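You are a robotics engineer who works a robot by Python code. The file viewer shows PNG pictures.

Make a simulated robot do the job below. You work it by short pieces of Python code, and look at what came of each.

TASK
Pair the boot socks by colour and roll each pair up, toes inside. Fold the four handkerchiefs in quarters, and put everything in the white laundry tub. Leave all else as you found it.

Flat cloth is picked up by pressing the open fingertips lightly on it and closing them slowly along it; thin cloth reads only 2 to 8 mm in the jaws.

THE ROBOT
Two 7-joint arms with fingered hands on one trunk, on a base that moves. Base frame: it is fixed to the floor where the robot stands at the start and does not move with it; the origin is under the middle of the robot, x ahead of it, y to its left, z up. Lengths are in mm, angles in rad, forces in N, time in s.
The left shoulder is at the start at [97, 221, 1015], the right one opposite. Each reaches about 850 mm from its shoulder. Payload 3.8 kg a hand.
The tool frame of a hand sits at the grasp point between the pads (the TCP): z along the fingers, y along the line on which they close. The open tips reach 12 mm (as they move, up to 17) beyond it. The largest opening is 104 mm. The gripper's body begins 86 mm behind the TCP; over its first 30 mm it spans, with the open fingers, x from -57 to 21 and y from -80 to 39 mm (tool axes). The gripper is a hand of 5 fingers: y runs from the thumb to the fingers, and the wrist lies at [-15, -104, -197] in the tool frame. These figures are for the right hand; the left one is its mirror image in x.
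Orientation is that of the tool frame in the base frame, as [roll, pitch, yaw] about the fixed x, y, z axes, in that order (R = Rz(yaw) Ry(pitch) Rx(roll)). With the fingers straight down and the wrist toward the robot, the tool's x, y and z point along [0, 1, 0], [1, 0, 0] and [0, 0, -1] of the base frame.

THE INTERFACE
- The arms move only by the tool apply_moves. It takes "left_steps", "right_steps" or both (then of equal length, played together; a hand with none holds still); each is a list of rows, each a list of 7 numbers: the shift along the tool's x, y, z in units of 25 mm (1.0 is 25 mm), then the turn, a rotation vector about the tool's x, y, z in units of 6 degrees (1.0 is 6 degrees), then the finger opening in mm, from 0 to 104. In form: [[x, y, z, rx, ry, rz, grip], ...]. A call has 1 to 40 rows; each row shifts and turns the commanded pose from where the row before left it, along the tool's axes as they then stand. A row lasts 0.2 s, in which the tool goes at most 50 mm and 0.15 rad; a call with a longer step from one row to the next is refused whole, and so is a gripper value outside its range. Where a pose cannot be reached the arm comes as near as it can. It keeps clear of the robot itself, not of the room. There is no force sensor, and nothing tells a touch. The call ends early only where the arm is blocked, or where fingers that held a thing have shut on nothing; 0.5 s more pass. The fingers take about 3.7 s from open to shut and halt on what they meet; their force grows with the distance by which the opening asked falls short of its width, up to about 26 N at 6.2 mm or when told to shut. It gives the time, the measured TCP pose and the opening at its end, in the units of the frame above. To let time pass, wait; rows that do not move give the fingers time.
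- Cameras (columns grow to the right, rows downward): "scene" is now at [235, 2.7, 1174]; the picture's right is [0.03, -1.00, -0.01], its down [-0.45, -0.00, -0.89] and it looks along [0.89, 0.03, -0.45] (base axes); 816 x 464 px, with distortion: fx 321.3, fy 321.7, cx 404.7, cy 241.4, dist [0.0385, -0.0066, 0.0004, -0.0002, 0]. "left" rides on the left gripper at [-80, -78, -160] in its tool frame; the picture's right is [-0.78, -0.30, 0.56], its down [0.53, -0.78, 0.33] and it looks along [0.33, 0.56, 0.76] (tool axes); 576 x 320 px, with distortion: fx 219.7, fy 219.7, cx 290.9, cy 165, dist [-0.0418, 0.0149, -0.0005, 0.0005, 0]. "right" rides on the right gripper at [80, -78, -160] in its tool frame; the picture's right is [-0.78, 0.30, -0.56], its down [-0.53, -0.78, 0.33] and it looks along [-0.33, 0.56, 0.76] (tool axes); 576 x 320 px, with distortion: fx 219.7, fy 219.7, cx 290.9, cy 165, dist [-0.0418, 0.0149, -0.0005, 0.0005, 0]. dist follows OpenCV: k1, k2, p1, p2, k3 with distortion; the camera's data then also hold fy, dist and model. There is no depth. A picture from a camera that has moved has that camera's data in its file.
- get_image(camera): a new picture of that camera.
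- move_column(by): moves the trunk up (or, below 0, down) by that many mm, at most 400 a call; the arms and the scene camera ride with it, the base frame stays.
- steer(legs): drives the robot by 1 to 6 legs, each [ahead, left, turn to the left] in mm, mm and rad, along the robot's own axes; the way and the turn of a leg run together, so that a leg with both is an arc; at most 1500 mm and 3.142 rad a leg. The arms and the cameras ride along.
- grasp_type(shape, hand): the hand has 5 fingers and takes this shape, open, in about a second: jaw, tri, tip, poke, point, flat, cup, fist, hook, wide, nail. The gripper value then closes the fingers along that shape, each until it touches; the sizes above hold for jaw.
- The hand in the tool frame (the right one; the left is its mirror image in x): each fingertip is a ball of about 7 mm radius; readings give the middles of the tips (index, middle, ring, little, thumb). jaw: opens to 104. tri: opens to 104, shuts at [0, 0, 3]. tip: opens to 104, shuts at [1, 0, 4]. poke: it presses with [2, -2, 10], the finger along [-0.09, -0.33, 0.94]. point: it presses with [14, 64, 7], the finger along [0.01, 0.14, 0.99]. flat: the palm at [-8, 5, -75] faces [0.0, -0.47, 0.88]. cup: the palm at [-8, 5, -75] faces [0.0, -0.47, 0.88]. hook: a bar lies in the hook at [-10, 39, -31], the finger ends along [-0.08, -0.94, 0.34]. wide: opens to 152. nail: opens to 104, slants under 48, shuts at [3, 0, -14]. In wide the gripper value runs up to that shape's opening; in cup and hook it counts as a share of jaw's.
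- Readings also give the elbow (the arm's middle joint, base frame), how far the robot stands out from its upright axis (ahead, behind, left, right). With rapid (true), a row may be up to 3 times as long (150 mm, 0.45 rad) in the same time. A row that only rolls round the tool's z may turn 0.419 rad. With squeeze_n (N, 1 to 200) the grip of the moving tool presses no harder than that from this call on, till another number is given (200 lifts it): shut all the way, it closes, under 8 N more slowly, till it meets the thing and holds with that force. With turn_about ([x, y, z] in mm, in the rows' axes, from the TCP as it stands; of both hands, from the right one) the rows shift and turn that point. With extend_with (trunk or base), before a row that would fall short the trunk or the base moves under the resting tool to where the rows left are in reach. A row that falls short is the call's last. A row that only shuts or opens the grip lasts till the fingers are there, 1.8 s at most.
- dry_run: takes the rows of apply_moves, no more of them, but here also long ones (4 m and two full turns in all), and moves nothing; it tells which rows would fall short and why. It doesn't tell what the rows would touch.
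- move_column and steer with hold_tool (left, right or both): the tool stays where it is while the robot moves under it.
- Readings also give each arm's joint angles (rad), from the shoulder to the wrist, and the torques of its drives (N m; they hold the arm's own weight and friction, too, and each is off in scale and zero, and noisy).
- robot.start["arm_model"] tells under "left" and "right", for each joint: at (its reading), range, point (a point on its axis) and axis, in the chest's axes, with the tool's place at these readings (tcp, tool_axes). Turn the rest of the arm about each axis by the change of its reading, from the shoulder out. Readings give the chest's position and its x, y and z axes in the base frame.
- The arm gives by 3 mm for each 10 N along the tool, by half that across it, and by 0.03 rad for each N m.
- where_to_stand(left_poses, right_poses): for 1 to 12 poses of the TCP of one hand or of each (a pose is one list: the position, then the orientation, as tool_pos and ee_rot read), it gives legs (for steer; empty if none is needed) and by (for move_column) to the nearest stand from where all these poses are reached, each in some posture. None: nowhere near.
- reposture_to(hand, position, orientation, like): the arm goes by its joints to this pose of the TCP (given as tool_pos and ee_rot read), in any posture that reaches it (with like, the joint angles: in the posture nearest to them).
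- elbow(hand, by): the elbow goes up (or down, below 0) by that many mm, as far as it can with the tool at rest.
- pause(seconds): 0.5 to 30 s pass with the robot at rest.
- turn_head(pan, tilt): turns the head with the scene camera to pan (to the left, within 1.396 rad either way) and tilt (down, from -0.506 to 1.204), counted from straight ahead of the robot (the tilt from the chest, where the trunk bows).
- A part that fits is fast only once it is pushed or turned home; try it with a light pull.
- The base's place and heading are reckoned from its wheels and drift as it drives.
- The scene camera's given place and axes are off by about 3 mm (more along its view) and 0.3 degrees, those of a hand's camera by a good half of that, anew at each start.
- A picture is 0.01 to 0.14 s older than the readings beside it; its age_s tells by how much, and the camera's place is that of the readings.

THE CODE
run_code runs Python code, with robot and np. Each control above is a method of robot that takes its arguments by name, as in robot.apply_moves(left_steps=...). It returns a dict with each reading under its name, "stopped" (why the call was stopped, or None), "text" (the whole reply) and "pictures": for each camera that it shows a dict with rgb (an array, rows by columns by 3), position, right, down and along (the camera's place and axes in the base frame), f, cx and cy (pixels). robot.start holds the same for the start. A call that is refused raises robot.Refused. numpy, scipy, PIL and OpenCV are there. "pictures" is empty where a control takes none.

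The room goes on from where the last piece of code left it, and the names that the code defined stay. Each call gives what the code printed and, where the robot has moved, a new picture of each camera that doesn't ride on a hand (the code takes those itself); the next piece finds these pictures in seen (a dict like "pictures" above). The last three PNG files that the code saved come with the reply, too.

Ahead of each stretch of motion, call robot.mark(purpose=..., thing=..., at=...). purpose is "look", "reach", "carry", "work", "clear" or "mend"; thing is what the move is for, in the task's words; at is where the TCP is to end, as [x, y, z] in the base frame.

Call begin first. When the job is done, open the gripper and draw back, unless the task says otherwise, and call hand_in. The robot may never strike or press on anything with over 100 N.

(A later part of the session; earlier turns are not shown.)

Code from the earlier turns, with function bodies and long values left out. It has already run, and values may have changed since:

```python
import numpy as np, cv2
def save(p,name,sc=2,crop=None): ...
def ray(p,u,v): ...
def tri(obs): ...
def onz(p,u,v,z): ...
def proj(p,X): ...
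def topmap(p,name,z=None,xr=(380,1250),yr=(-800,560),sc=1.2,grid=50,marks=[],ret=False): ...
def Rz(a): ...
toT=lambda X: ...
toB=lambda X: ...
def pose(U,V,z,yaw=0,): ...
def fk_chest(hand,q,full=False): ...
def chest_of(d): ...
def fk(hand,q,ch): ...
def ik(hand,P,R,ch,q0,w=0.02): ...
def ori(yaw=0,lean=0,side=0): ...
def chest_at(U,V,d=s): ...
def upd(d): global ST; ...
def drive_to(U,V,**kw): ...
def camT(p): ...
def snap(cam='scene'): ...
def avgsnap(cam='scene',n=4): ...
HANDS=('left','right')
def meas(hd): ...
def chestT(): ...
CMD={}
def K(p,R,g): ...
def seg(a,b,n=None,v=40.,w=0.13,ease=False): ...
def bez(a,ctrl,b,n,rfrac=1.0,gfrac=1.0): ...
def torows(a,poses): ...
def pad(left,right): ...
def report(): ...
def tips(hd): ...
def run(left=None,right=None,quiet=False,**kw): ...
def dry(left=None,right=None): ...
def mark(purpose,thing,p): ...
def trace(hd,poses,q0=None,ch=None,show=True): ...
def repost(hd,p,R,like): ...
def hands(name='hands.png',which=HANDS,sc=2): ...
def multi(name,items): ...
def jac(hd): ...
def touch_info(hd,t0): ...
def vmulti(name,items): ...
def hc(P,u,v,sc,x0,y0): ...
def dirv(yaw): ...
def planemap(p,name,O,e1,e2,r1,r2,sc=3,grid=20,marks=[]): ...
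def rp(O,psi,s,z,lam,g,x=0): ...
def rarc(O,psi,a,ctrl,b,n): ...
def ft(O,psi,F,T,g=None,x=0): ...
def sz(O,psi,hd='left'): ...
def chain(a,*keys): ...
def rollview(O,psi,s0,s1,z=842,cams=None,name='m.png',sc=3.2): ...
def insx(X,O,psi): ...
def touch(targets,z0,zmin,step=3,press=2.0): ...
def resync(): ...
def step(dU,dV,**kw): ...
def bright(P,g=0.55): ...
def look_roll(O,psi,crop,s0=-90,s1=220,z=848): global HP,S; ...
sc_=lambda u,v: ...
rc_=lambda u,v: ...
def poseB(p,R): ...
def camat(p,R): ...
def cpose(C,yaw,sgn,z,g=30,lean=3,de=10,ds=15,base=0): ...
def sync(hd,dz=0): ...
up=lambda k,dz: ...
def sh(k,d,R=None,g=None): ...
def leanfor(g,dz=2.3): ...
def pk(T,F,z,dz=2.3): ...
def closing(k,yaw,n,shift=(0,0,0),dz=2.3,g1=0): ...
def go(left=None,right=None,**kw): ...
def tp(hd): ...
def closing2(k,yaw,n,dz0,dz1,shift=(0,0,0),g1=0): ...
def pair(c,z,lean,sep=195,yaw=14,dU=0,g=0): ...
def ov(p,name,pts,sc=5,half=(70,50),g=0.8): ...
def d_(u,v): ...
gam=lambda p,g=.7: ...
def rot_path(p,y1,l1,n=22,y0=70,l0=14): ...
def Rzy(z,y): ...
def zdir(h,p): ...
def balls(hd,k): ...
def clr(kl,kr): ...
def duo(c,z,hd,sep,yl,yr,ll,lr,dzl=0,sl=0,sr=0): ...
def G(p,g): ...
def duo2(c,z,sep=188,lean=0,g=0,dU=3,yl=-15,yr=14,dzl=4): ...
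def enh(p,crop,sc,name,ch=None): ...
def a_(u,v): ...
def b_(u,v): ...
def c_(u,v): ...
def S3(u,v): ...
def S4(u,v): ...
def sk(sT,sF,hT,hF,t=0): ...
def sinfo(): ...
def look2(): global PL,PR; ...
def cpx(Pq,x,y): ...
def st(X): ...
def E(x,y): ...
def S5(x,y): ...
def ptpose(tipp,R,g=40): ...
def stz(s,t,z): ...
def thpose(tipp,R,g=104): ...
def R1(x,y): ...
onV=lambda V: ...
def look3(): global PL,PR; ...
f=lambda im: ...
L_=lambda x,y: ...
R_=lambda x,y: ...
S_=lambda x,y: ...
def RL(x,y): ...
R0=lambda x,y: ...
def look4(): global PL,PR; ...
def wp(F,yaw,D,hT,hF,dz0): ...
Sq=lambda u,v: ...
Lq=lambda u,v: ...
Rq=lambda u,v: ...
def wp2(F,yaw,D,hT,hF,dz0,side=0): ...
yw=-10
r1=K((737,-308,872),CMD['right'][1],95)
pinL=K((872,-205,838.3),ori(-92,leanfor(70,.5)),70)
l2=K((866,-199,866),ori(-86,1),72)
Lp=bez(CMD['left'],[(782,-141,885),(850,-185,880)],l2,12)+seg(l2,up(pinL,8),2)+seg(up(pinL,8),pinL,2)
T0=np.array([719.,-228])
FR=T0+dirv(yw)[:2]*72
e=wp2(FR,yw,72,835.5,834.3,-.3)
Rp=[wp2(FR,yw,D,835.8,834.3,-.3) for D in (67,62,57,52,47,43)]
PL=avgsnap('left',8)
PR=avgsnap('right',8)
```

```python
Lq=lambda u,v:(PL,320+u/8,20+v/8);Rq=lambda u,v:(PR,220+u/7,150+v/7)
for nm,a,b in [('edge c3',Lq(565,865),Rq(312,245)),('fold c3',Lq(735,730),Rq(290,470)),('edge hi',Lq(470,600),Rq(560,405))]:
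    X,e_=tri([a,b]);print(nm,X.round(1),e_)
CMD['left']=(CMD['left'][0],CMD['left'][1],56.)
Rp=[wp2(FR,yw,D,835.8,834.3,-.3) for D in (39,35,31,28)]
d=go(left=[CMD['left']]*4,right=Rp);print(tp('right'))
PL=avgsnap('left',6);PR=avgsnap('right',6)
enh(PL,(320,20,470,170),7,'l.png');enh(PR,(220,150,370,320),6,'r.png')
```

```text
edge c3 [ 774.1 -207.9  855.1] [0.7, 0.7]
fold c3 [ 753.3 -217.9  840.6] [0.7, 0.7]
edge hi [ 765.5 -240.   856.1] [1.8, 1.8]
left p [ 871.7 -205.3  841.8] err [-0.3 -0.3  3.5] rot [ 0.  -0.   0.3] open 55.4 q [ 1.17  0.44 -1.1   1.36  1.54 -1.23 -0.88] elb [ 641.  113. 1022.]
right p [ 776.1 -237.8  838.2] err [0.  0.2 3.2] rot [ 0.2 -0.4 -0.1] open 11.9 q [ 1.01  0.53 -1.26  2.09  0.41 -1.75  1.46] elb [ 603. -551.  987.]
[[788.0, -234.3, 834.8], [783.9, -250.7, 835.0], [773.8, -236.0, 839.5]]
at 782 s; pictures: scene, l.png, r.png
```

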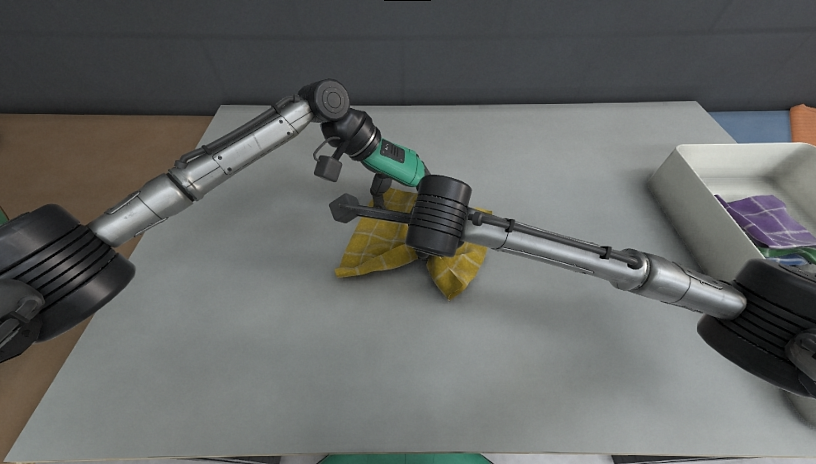

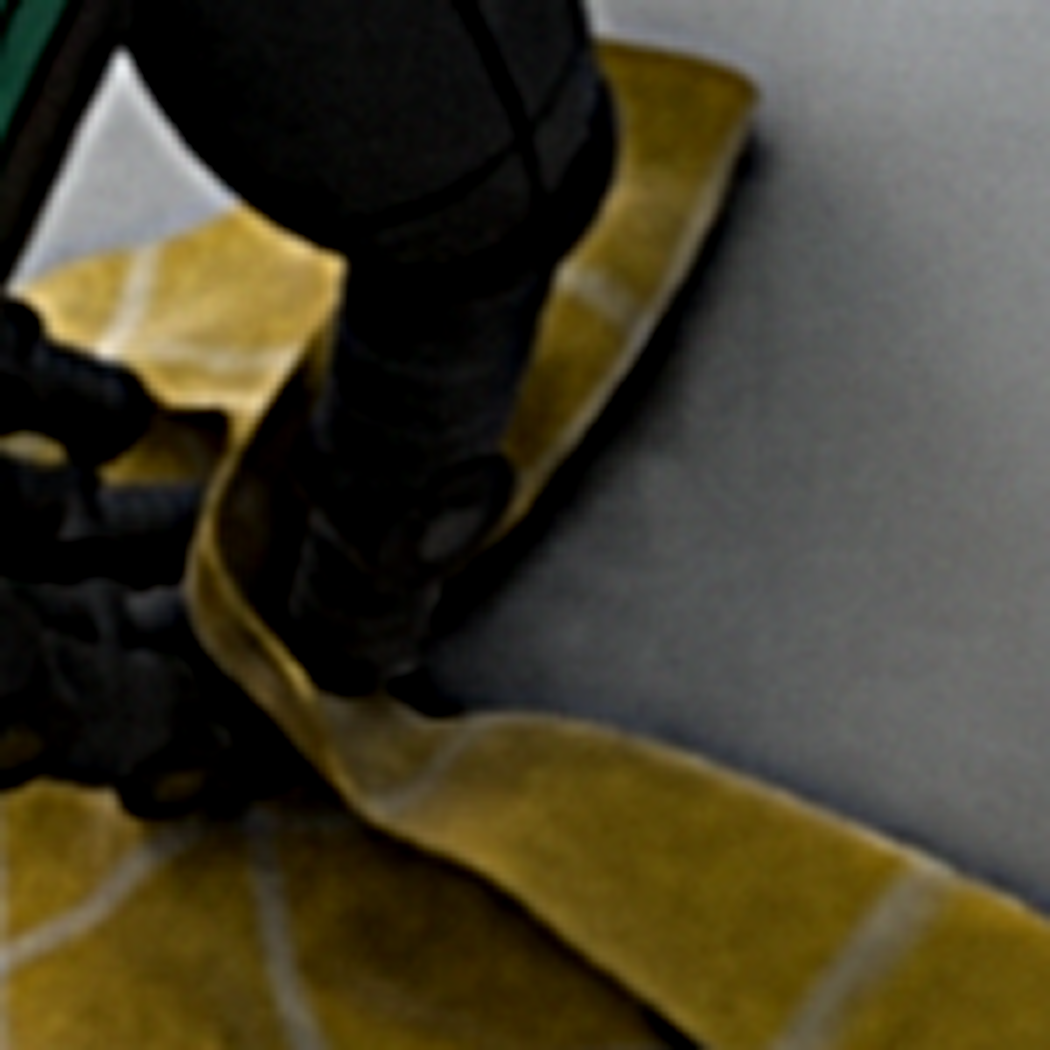

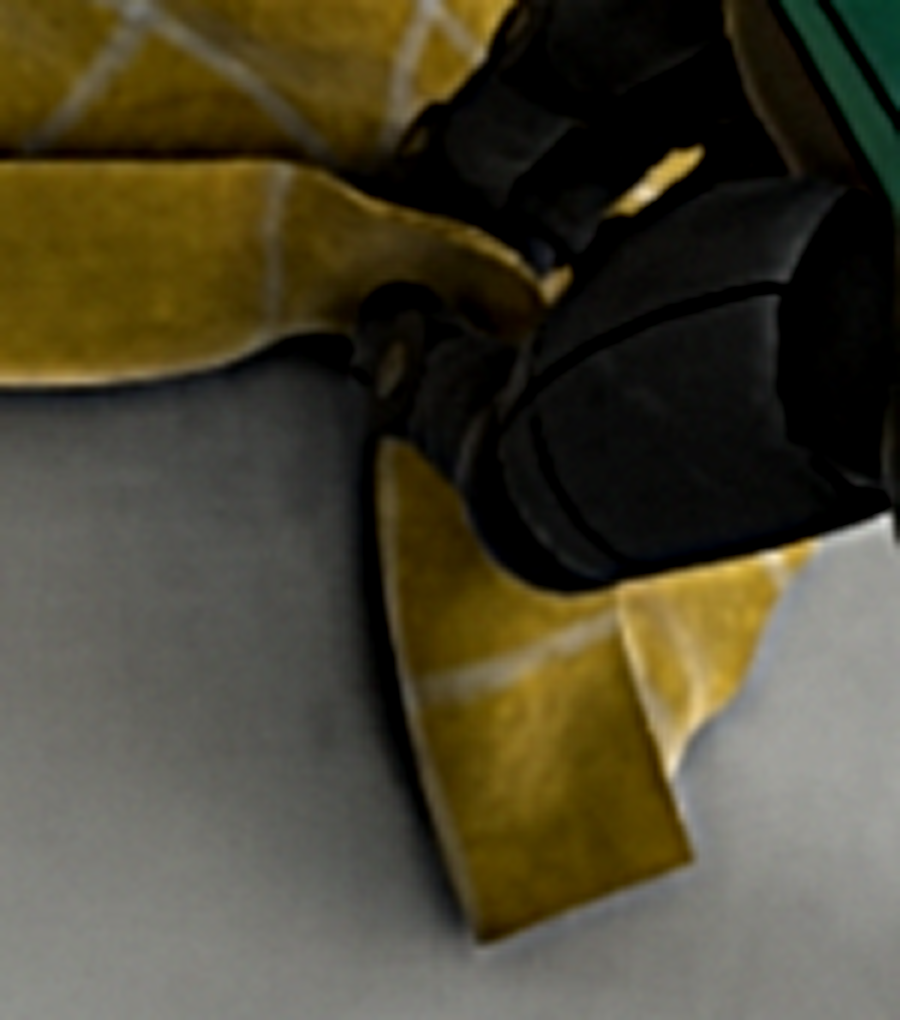

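```python
dv=dirv(yw)[:2]
Rp=[wp2(FR,yw,34,838,837,-.3),wp2(FR,yw,35,841,840.5,-.3)]+[wp2(FR-dv*s,yw,35,841,840.5,-.3) for s in (6,13,20,27,34)]
d=go(left=[CMD['left']]*len(Rp),right=Rp);print(tp('right'))
PL=avgsnap('left',6);PR=avgsnap('right',6)
enh(PL,(320,0,520,180),6,'l.png');enh(PR,(170,150,370,320),5,'r.png')
```

```text
left p [ 871.9 -205.2  842.3] err [-0.1 -0.2  4. ] rot [ 0.1 -0.1  0.3] open 56.2 q [ 1.17  0.44 -1.1   1.36  1.54 -1.23 -0.87] elb [ 641.  114. 1022.]
right p [ 739.9 -231.5  839.6] err [ 0.7  0.  -1.1] rot [-0.   0.1 -0.2] open 21.2 q [ 0.97  0.52 -1.31  2.2   0.33 -1.84  1.52] elb [ 597. -549.  978.]
[[757.8, -228.7, 835.1], [754.8, -245.4, 835.1], [722.3, -228.1, 837.3]]
at 786 s; pictures: scene, l.png, r.png
```

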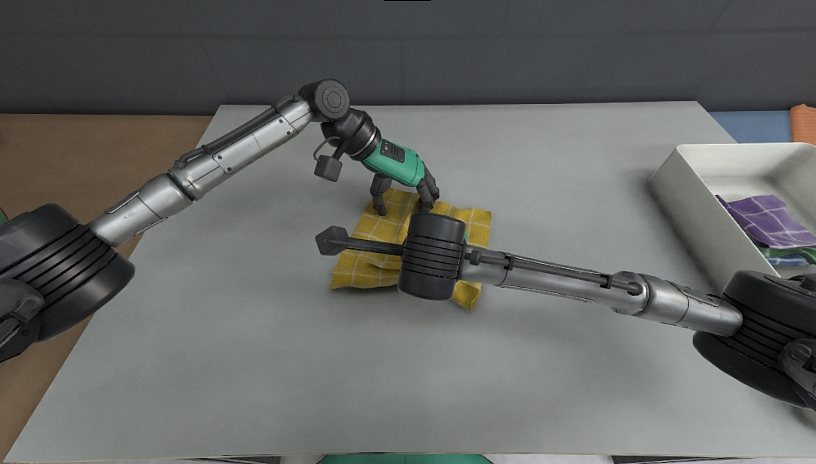

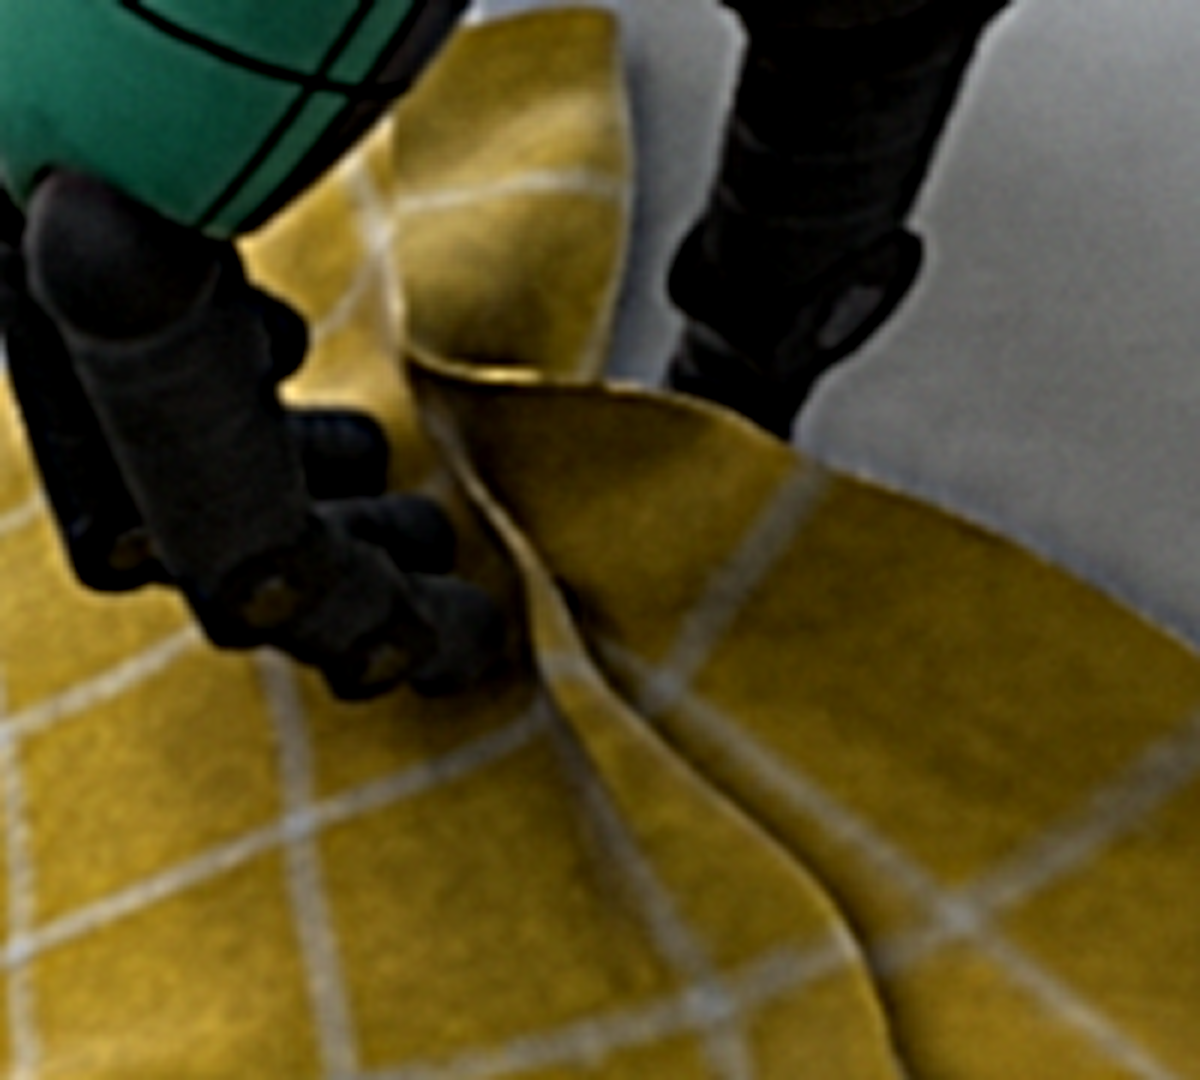

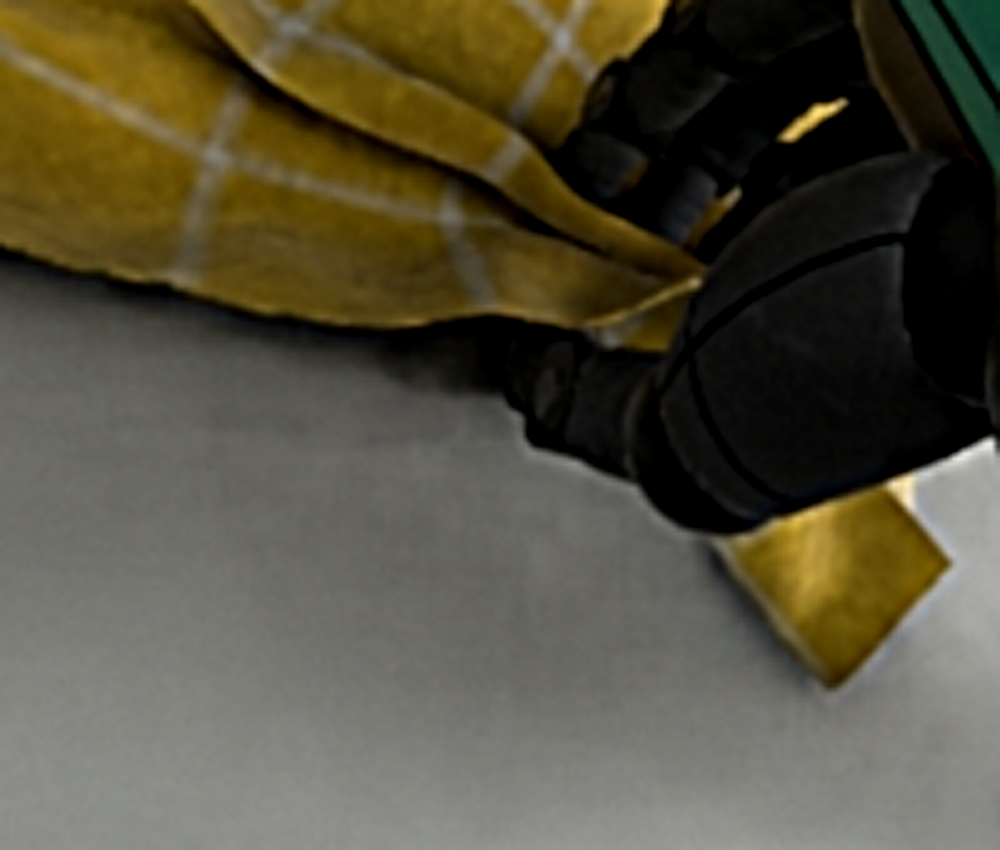

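```python
Rp=[wp2(FR-dv*s,yw,D,h,841.5,-.3) for s,D,h in ((38,44,842),(42,53,844),(47,62,846),(52,70,848),(58,76,849),(64,80,850),(70,80,850))]
d=go(left=[CMD['left']]*len(Rp),right=Rp);print(tp('right'))
P=hands('h.png',HANDS,2)
```

```text
left p [ 871.2 -205.7  841.9] err [-0.8 -0.7  3.6] rot [ 0.1 -0.   0.1] open 55.8 q [ 1.17  0.44 -1.1   1.36  1.54 -1.23 -0.88] elb [ 641.  113. 1022.]
right p [ 682.3 -221.4  845.7] err [ 0.7 -0.  -0. ] rot [-0.4 -0.4  0.3] open 67.7 q [ 0.93  0.48 -1.32  2.31  0.37 -1.96  1.59] elb [ 593. -539.  967.]
[[723.6, -222.3, 837.9], [723.6, -239.6, 837.3], [642.3, -214.6, 847.6]]
at 788 s; pictures: scene, h.png
```

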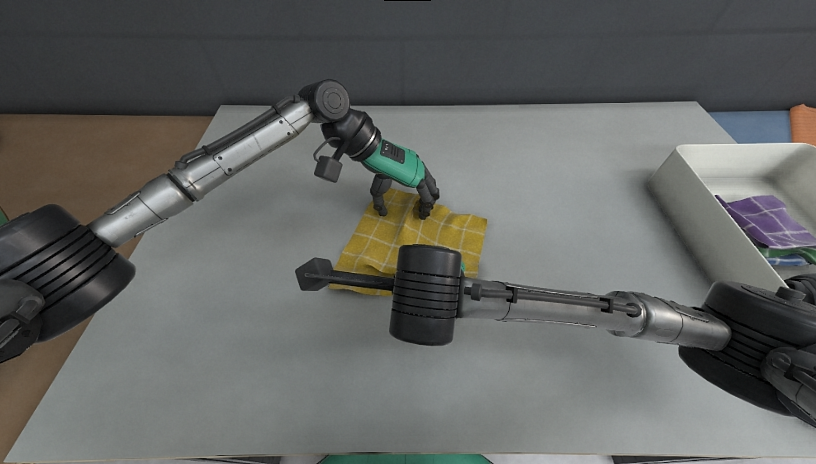

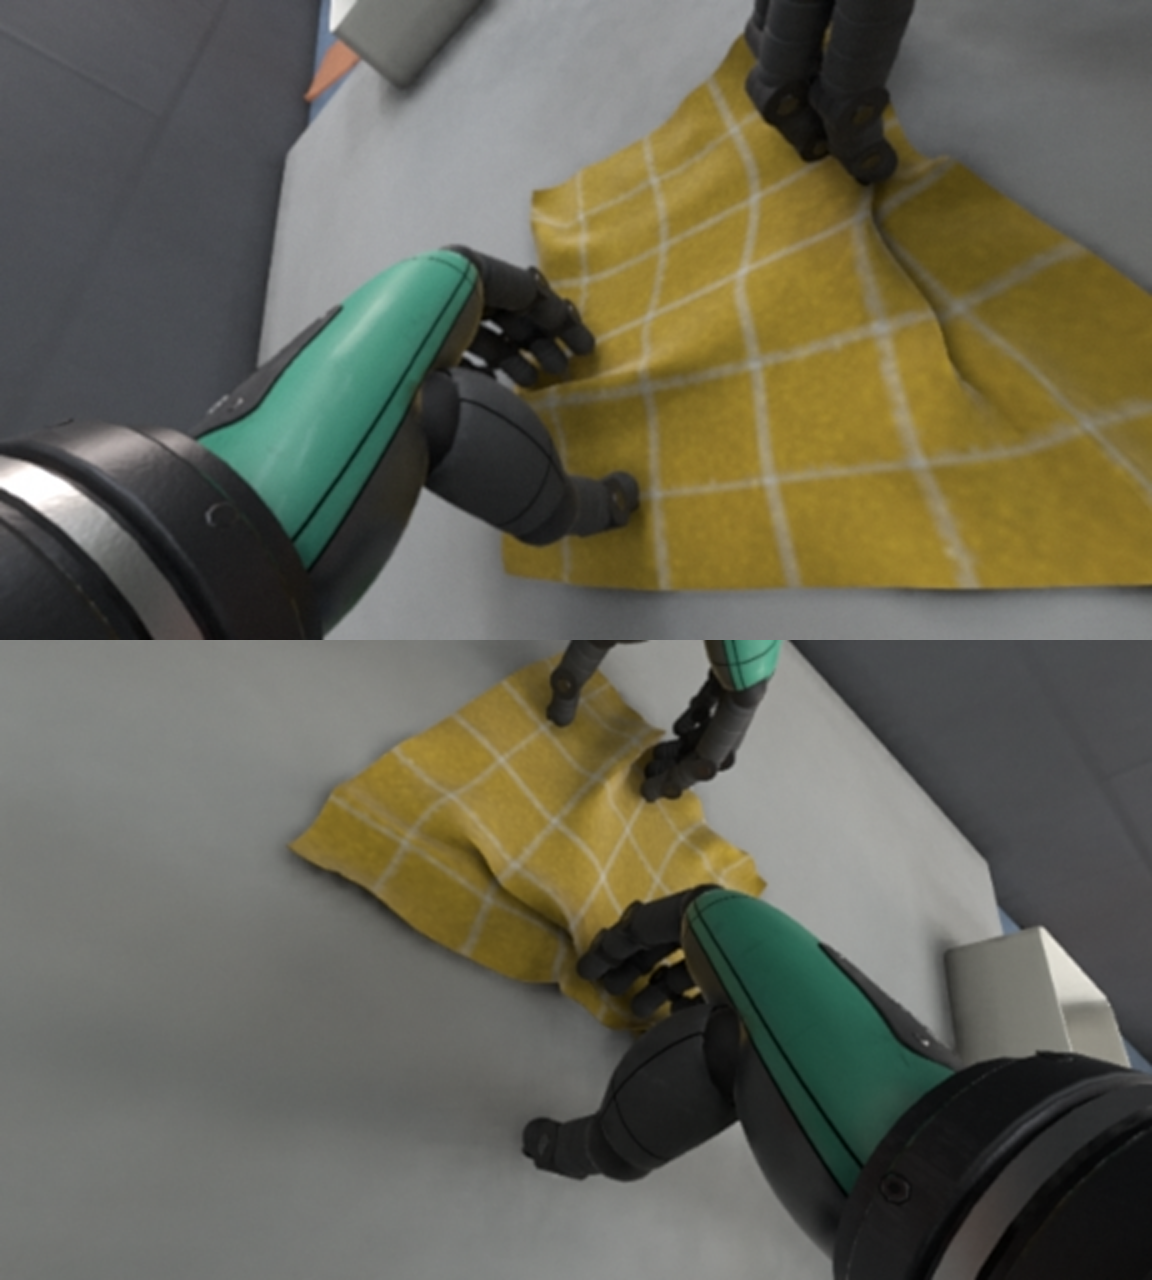

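```python
PL=avgsnap('left',8);PR=avgsnap('right',8)
enh(PL,(340,0,540,180),6,'l.png');enh(PR,(220,110,380,230),7,'r.png')
topmap(PR,'mr.png',829,(640,960),(-400,-60),3,20)
```

```text
at 788 s; pictures: l.png, r.png, mr.png
```

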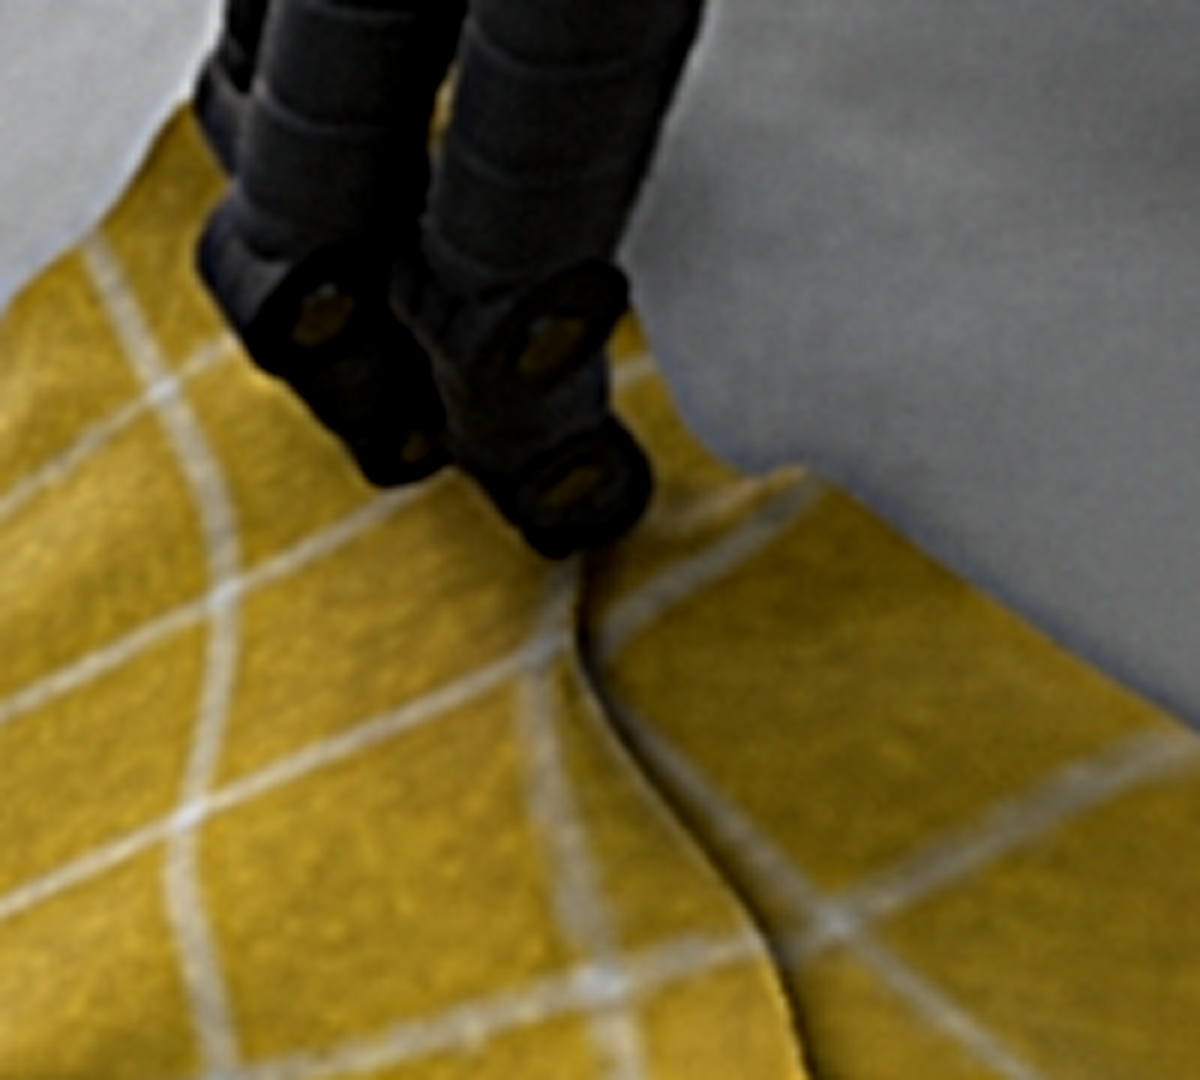

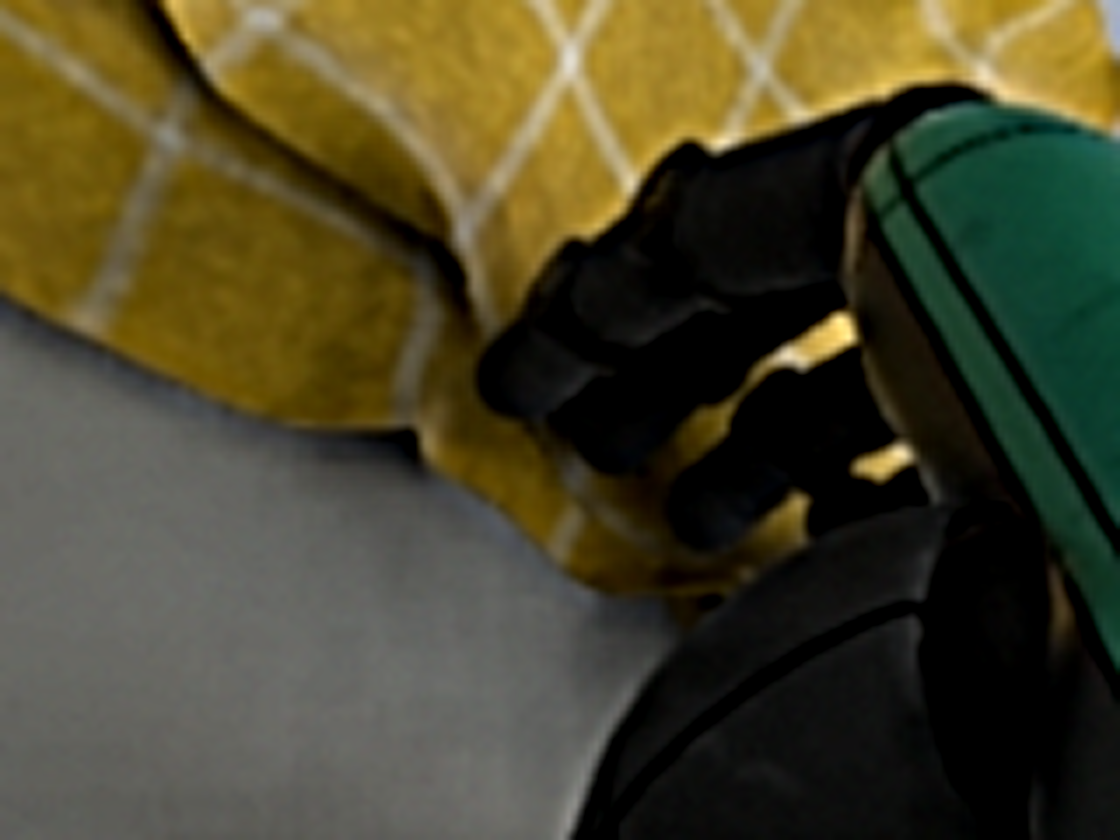

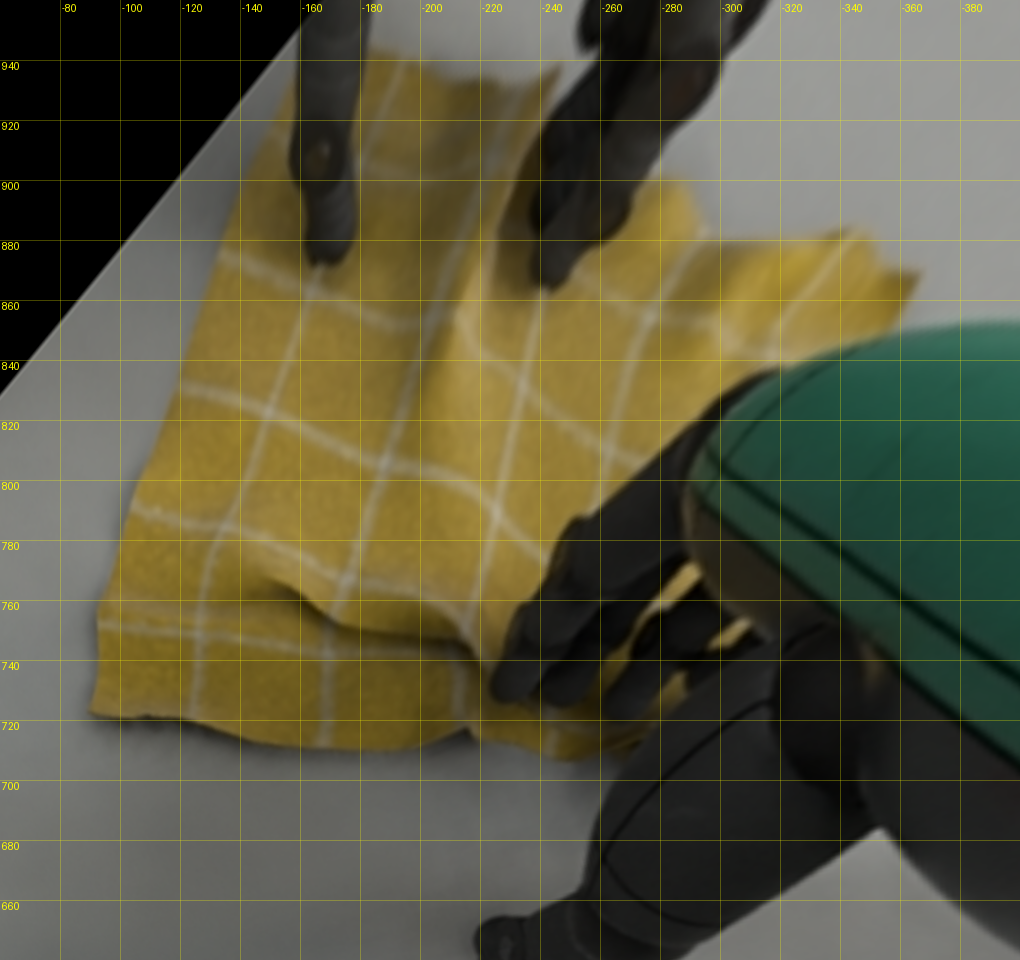

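```python
a=wp2((723,-222),-8,78,858,850,-.3); b=wp2((722,-190),-4,70,856,849,-.3); c=wp2((722,-190),-4,70,846,835.5,-.3)
Rp=chain(CMD['right'],(a,2),(b,3),(c,3))+[wp2((722-s,-190+s*.1),-4,70,846,835.5,-.3) for s in (5,11,18,25,32)]
print(min(clr(CMD['left'],k)[0] for k in Rp))
d=go(left=[CMD['left']]*len(Rp),right=Rp);print(tp('right'))
P=hands('h.png',HANDS,2)
```

```text
75.91834910191037
left p [ 871.6 -205.3  841.9] err [-0.4 -0.3  3.6] rot [ 0.1 -0.   0.3] open 37.8 q [ 1.17  0.44 -1.1   1.36  1.54 -1.23 -0.88] elb [ 641.  113. 1022.]
right p [ 657.8 -184.7  844.8] err [ 2.7 -0.3  4. ] rot [ 0.1 -0.9 -0. ] open 54.4 q [ 0.94  0.38 -1.37  2.28  0.39 -1.97  1.57] elb [ 600. -509.  960.]
[[691.0, -181.5, 835.6], [690.7, -197.8, 836.5], [622.9, -181.8, 846.6]]
at 791 s; pictures: scene, h.png
```

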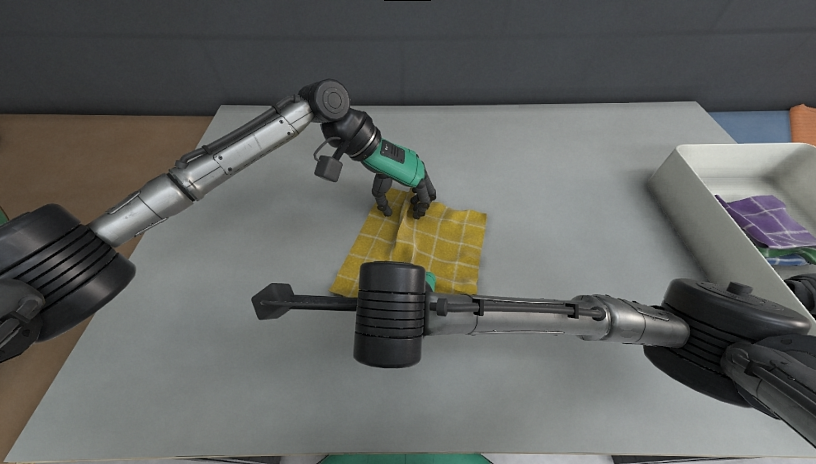

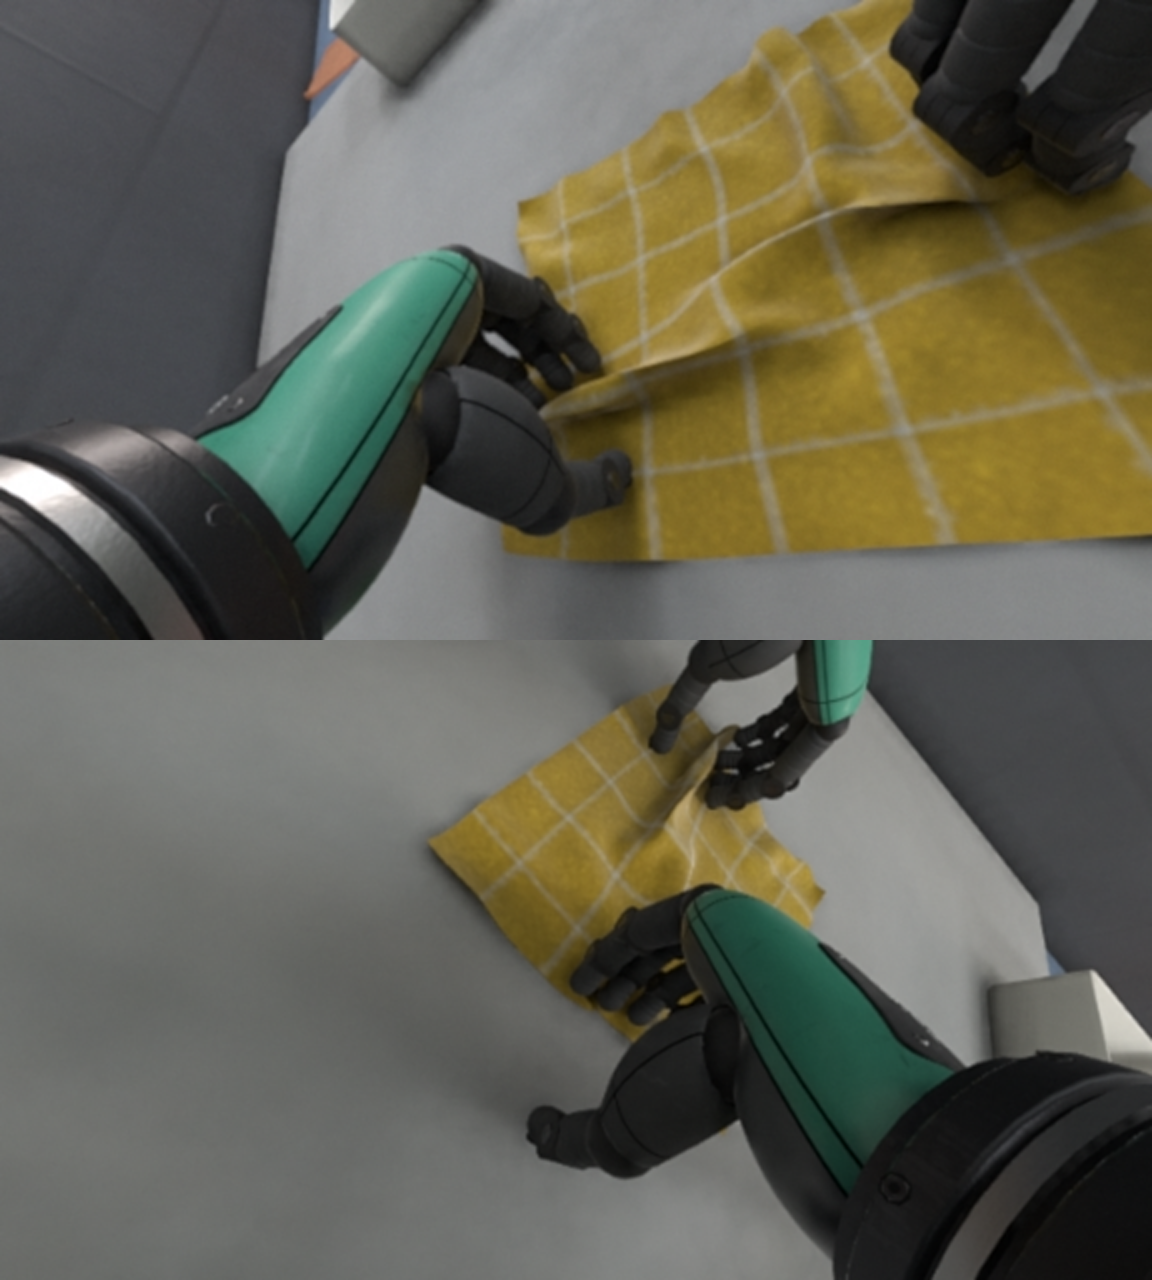

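```python
kl=CMD['left']
Lp=[K(kl[0],ori(-92,leanfor(g,.5)),g) for g in (45,52,59,66,72,76)]
hov=K((790,-335,905),ori(10,2),50)
Rp=seg(CMD['right'],up(CMD['right'],16),2)+bez(up(CMD['right'],16),[(665,-200,900),(740,-320,910)],hov,12)
Lp2,Rp2=pad(Lp,Rp)
print(min(clr(a,b)[0] for a,b in zip(Lp2,Rp2)))
d=go(left=Lp,right=Rp)
P=hands('h.png',HANDS,2)
PS=avgsnap('scene',4);save(PS,'s.png',3,(250,160,620,400))
```

```text
87.95387235602632
left p [ 872.  -204.8  841.2] err [0.  0.2 2.9] rot [-0.3 -0.1  0.3] open 76.3 q [ 1.16  0.44 -1.1   1.36  1.54 -1.22 -0.88] elb [ 640.  114. 1021.]
right p [ 791.6 -335.5  904.5] err [ 1.6 -0.5 -0.5] rot [-0.3  0.3  0.1] open 50.8 q [ 1.14  1.03 -1.18  2.32  0.71 -1.35  1.07] elb [ 545. -665. 1069.]
at 794 s; pictures: scene, h.png, s.png
```

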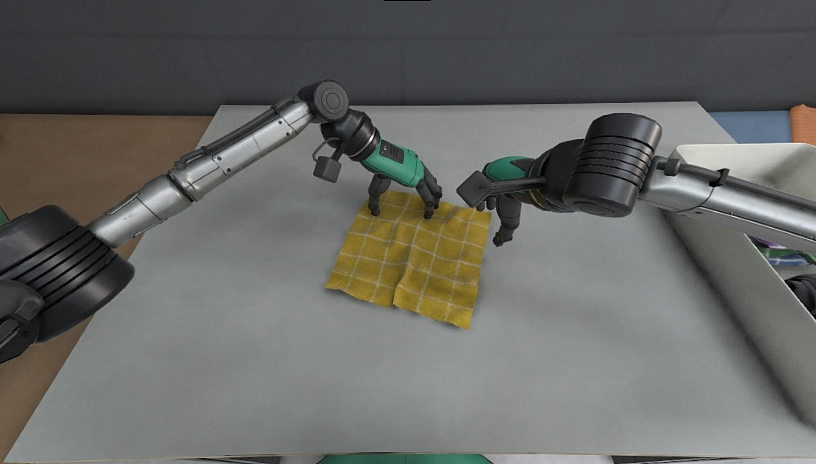

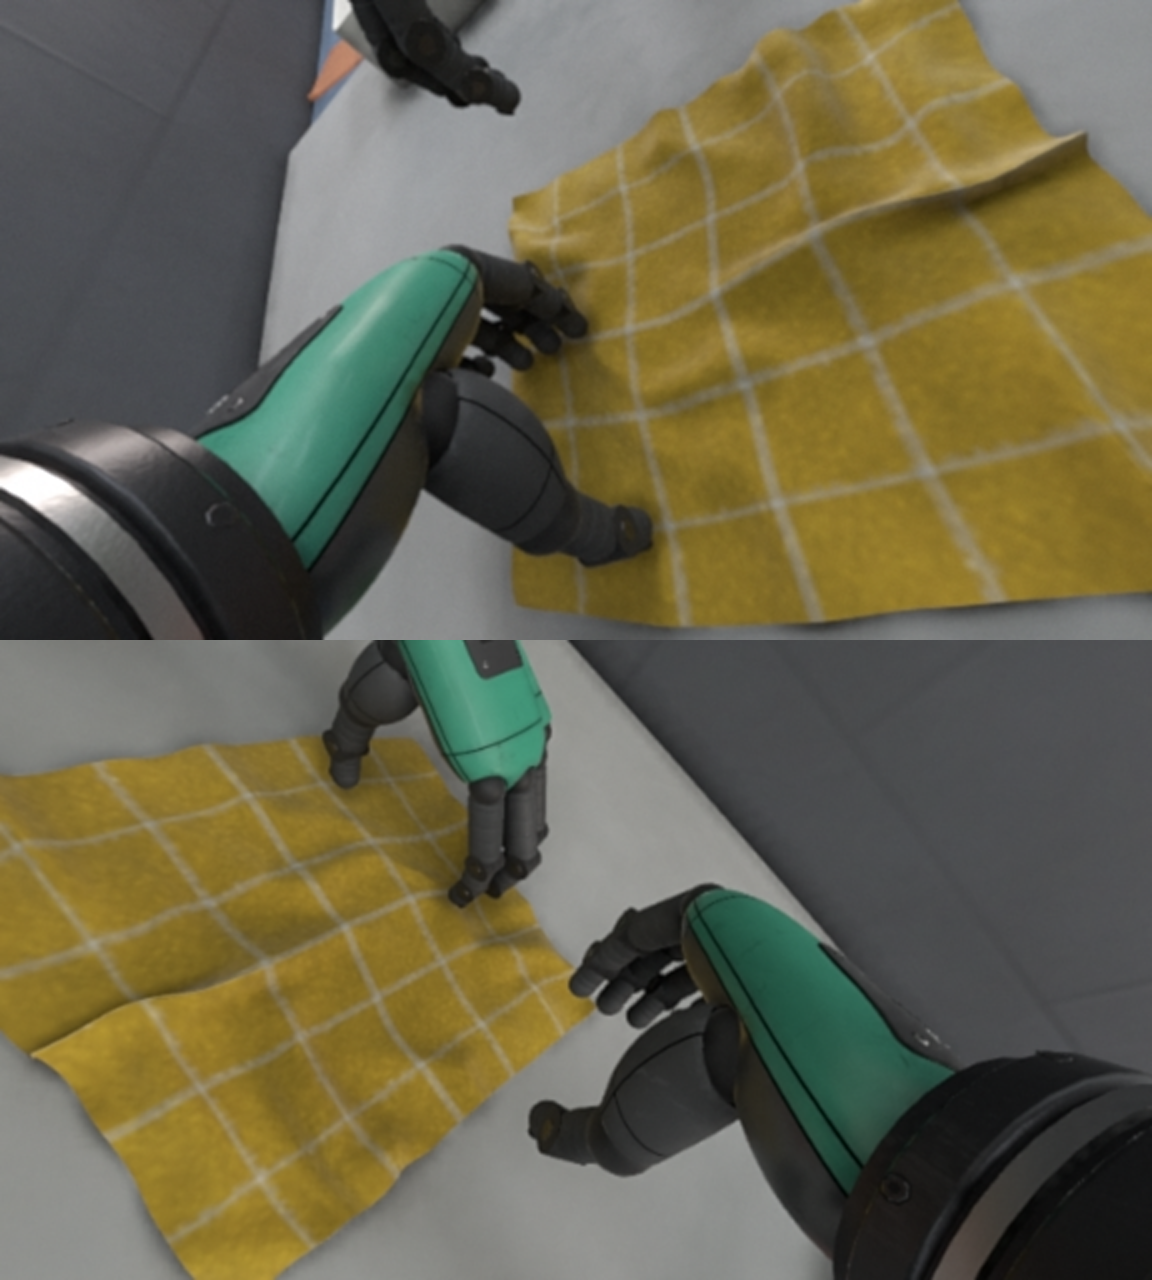

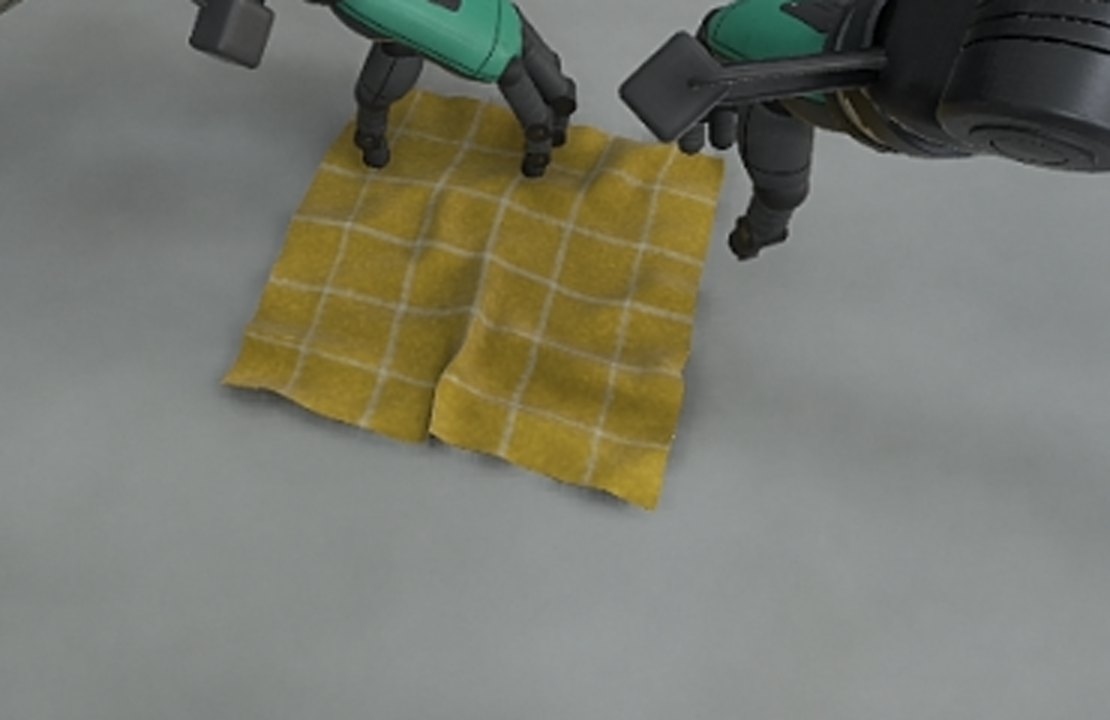

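```python
PL=avgsnap('left',6);PR=avgsnap('right',6);PS=avgsnap('scene',6)
topmap(PR,'mr.png',828,(620,960),(-400,-60),3,20)
topmap(PL,'ml.png',831,(620,960),(-400,-60),3,20)
topmap(PS,'ms.png',829,(620,960),(-400,-60),3,20)
```

```text
at 794 s; pictures: mr.png, ml.png, ms.png
```

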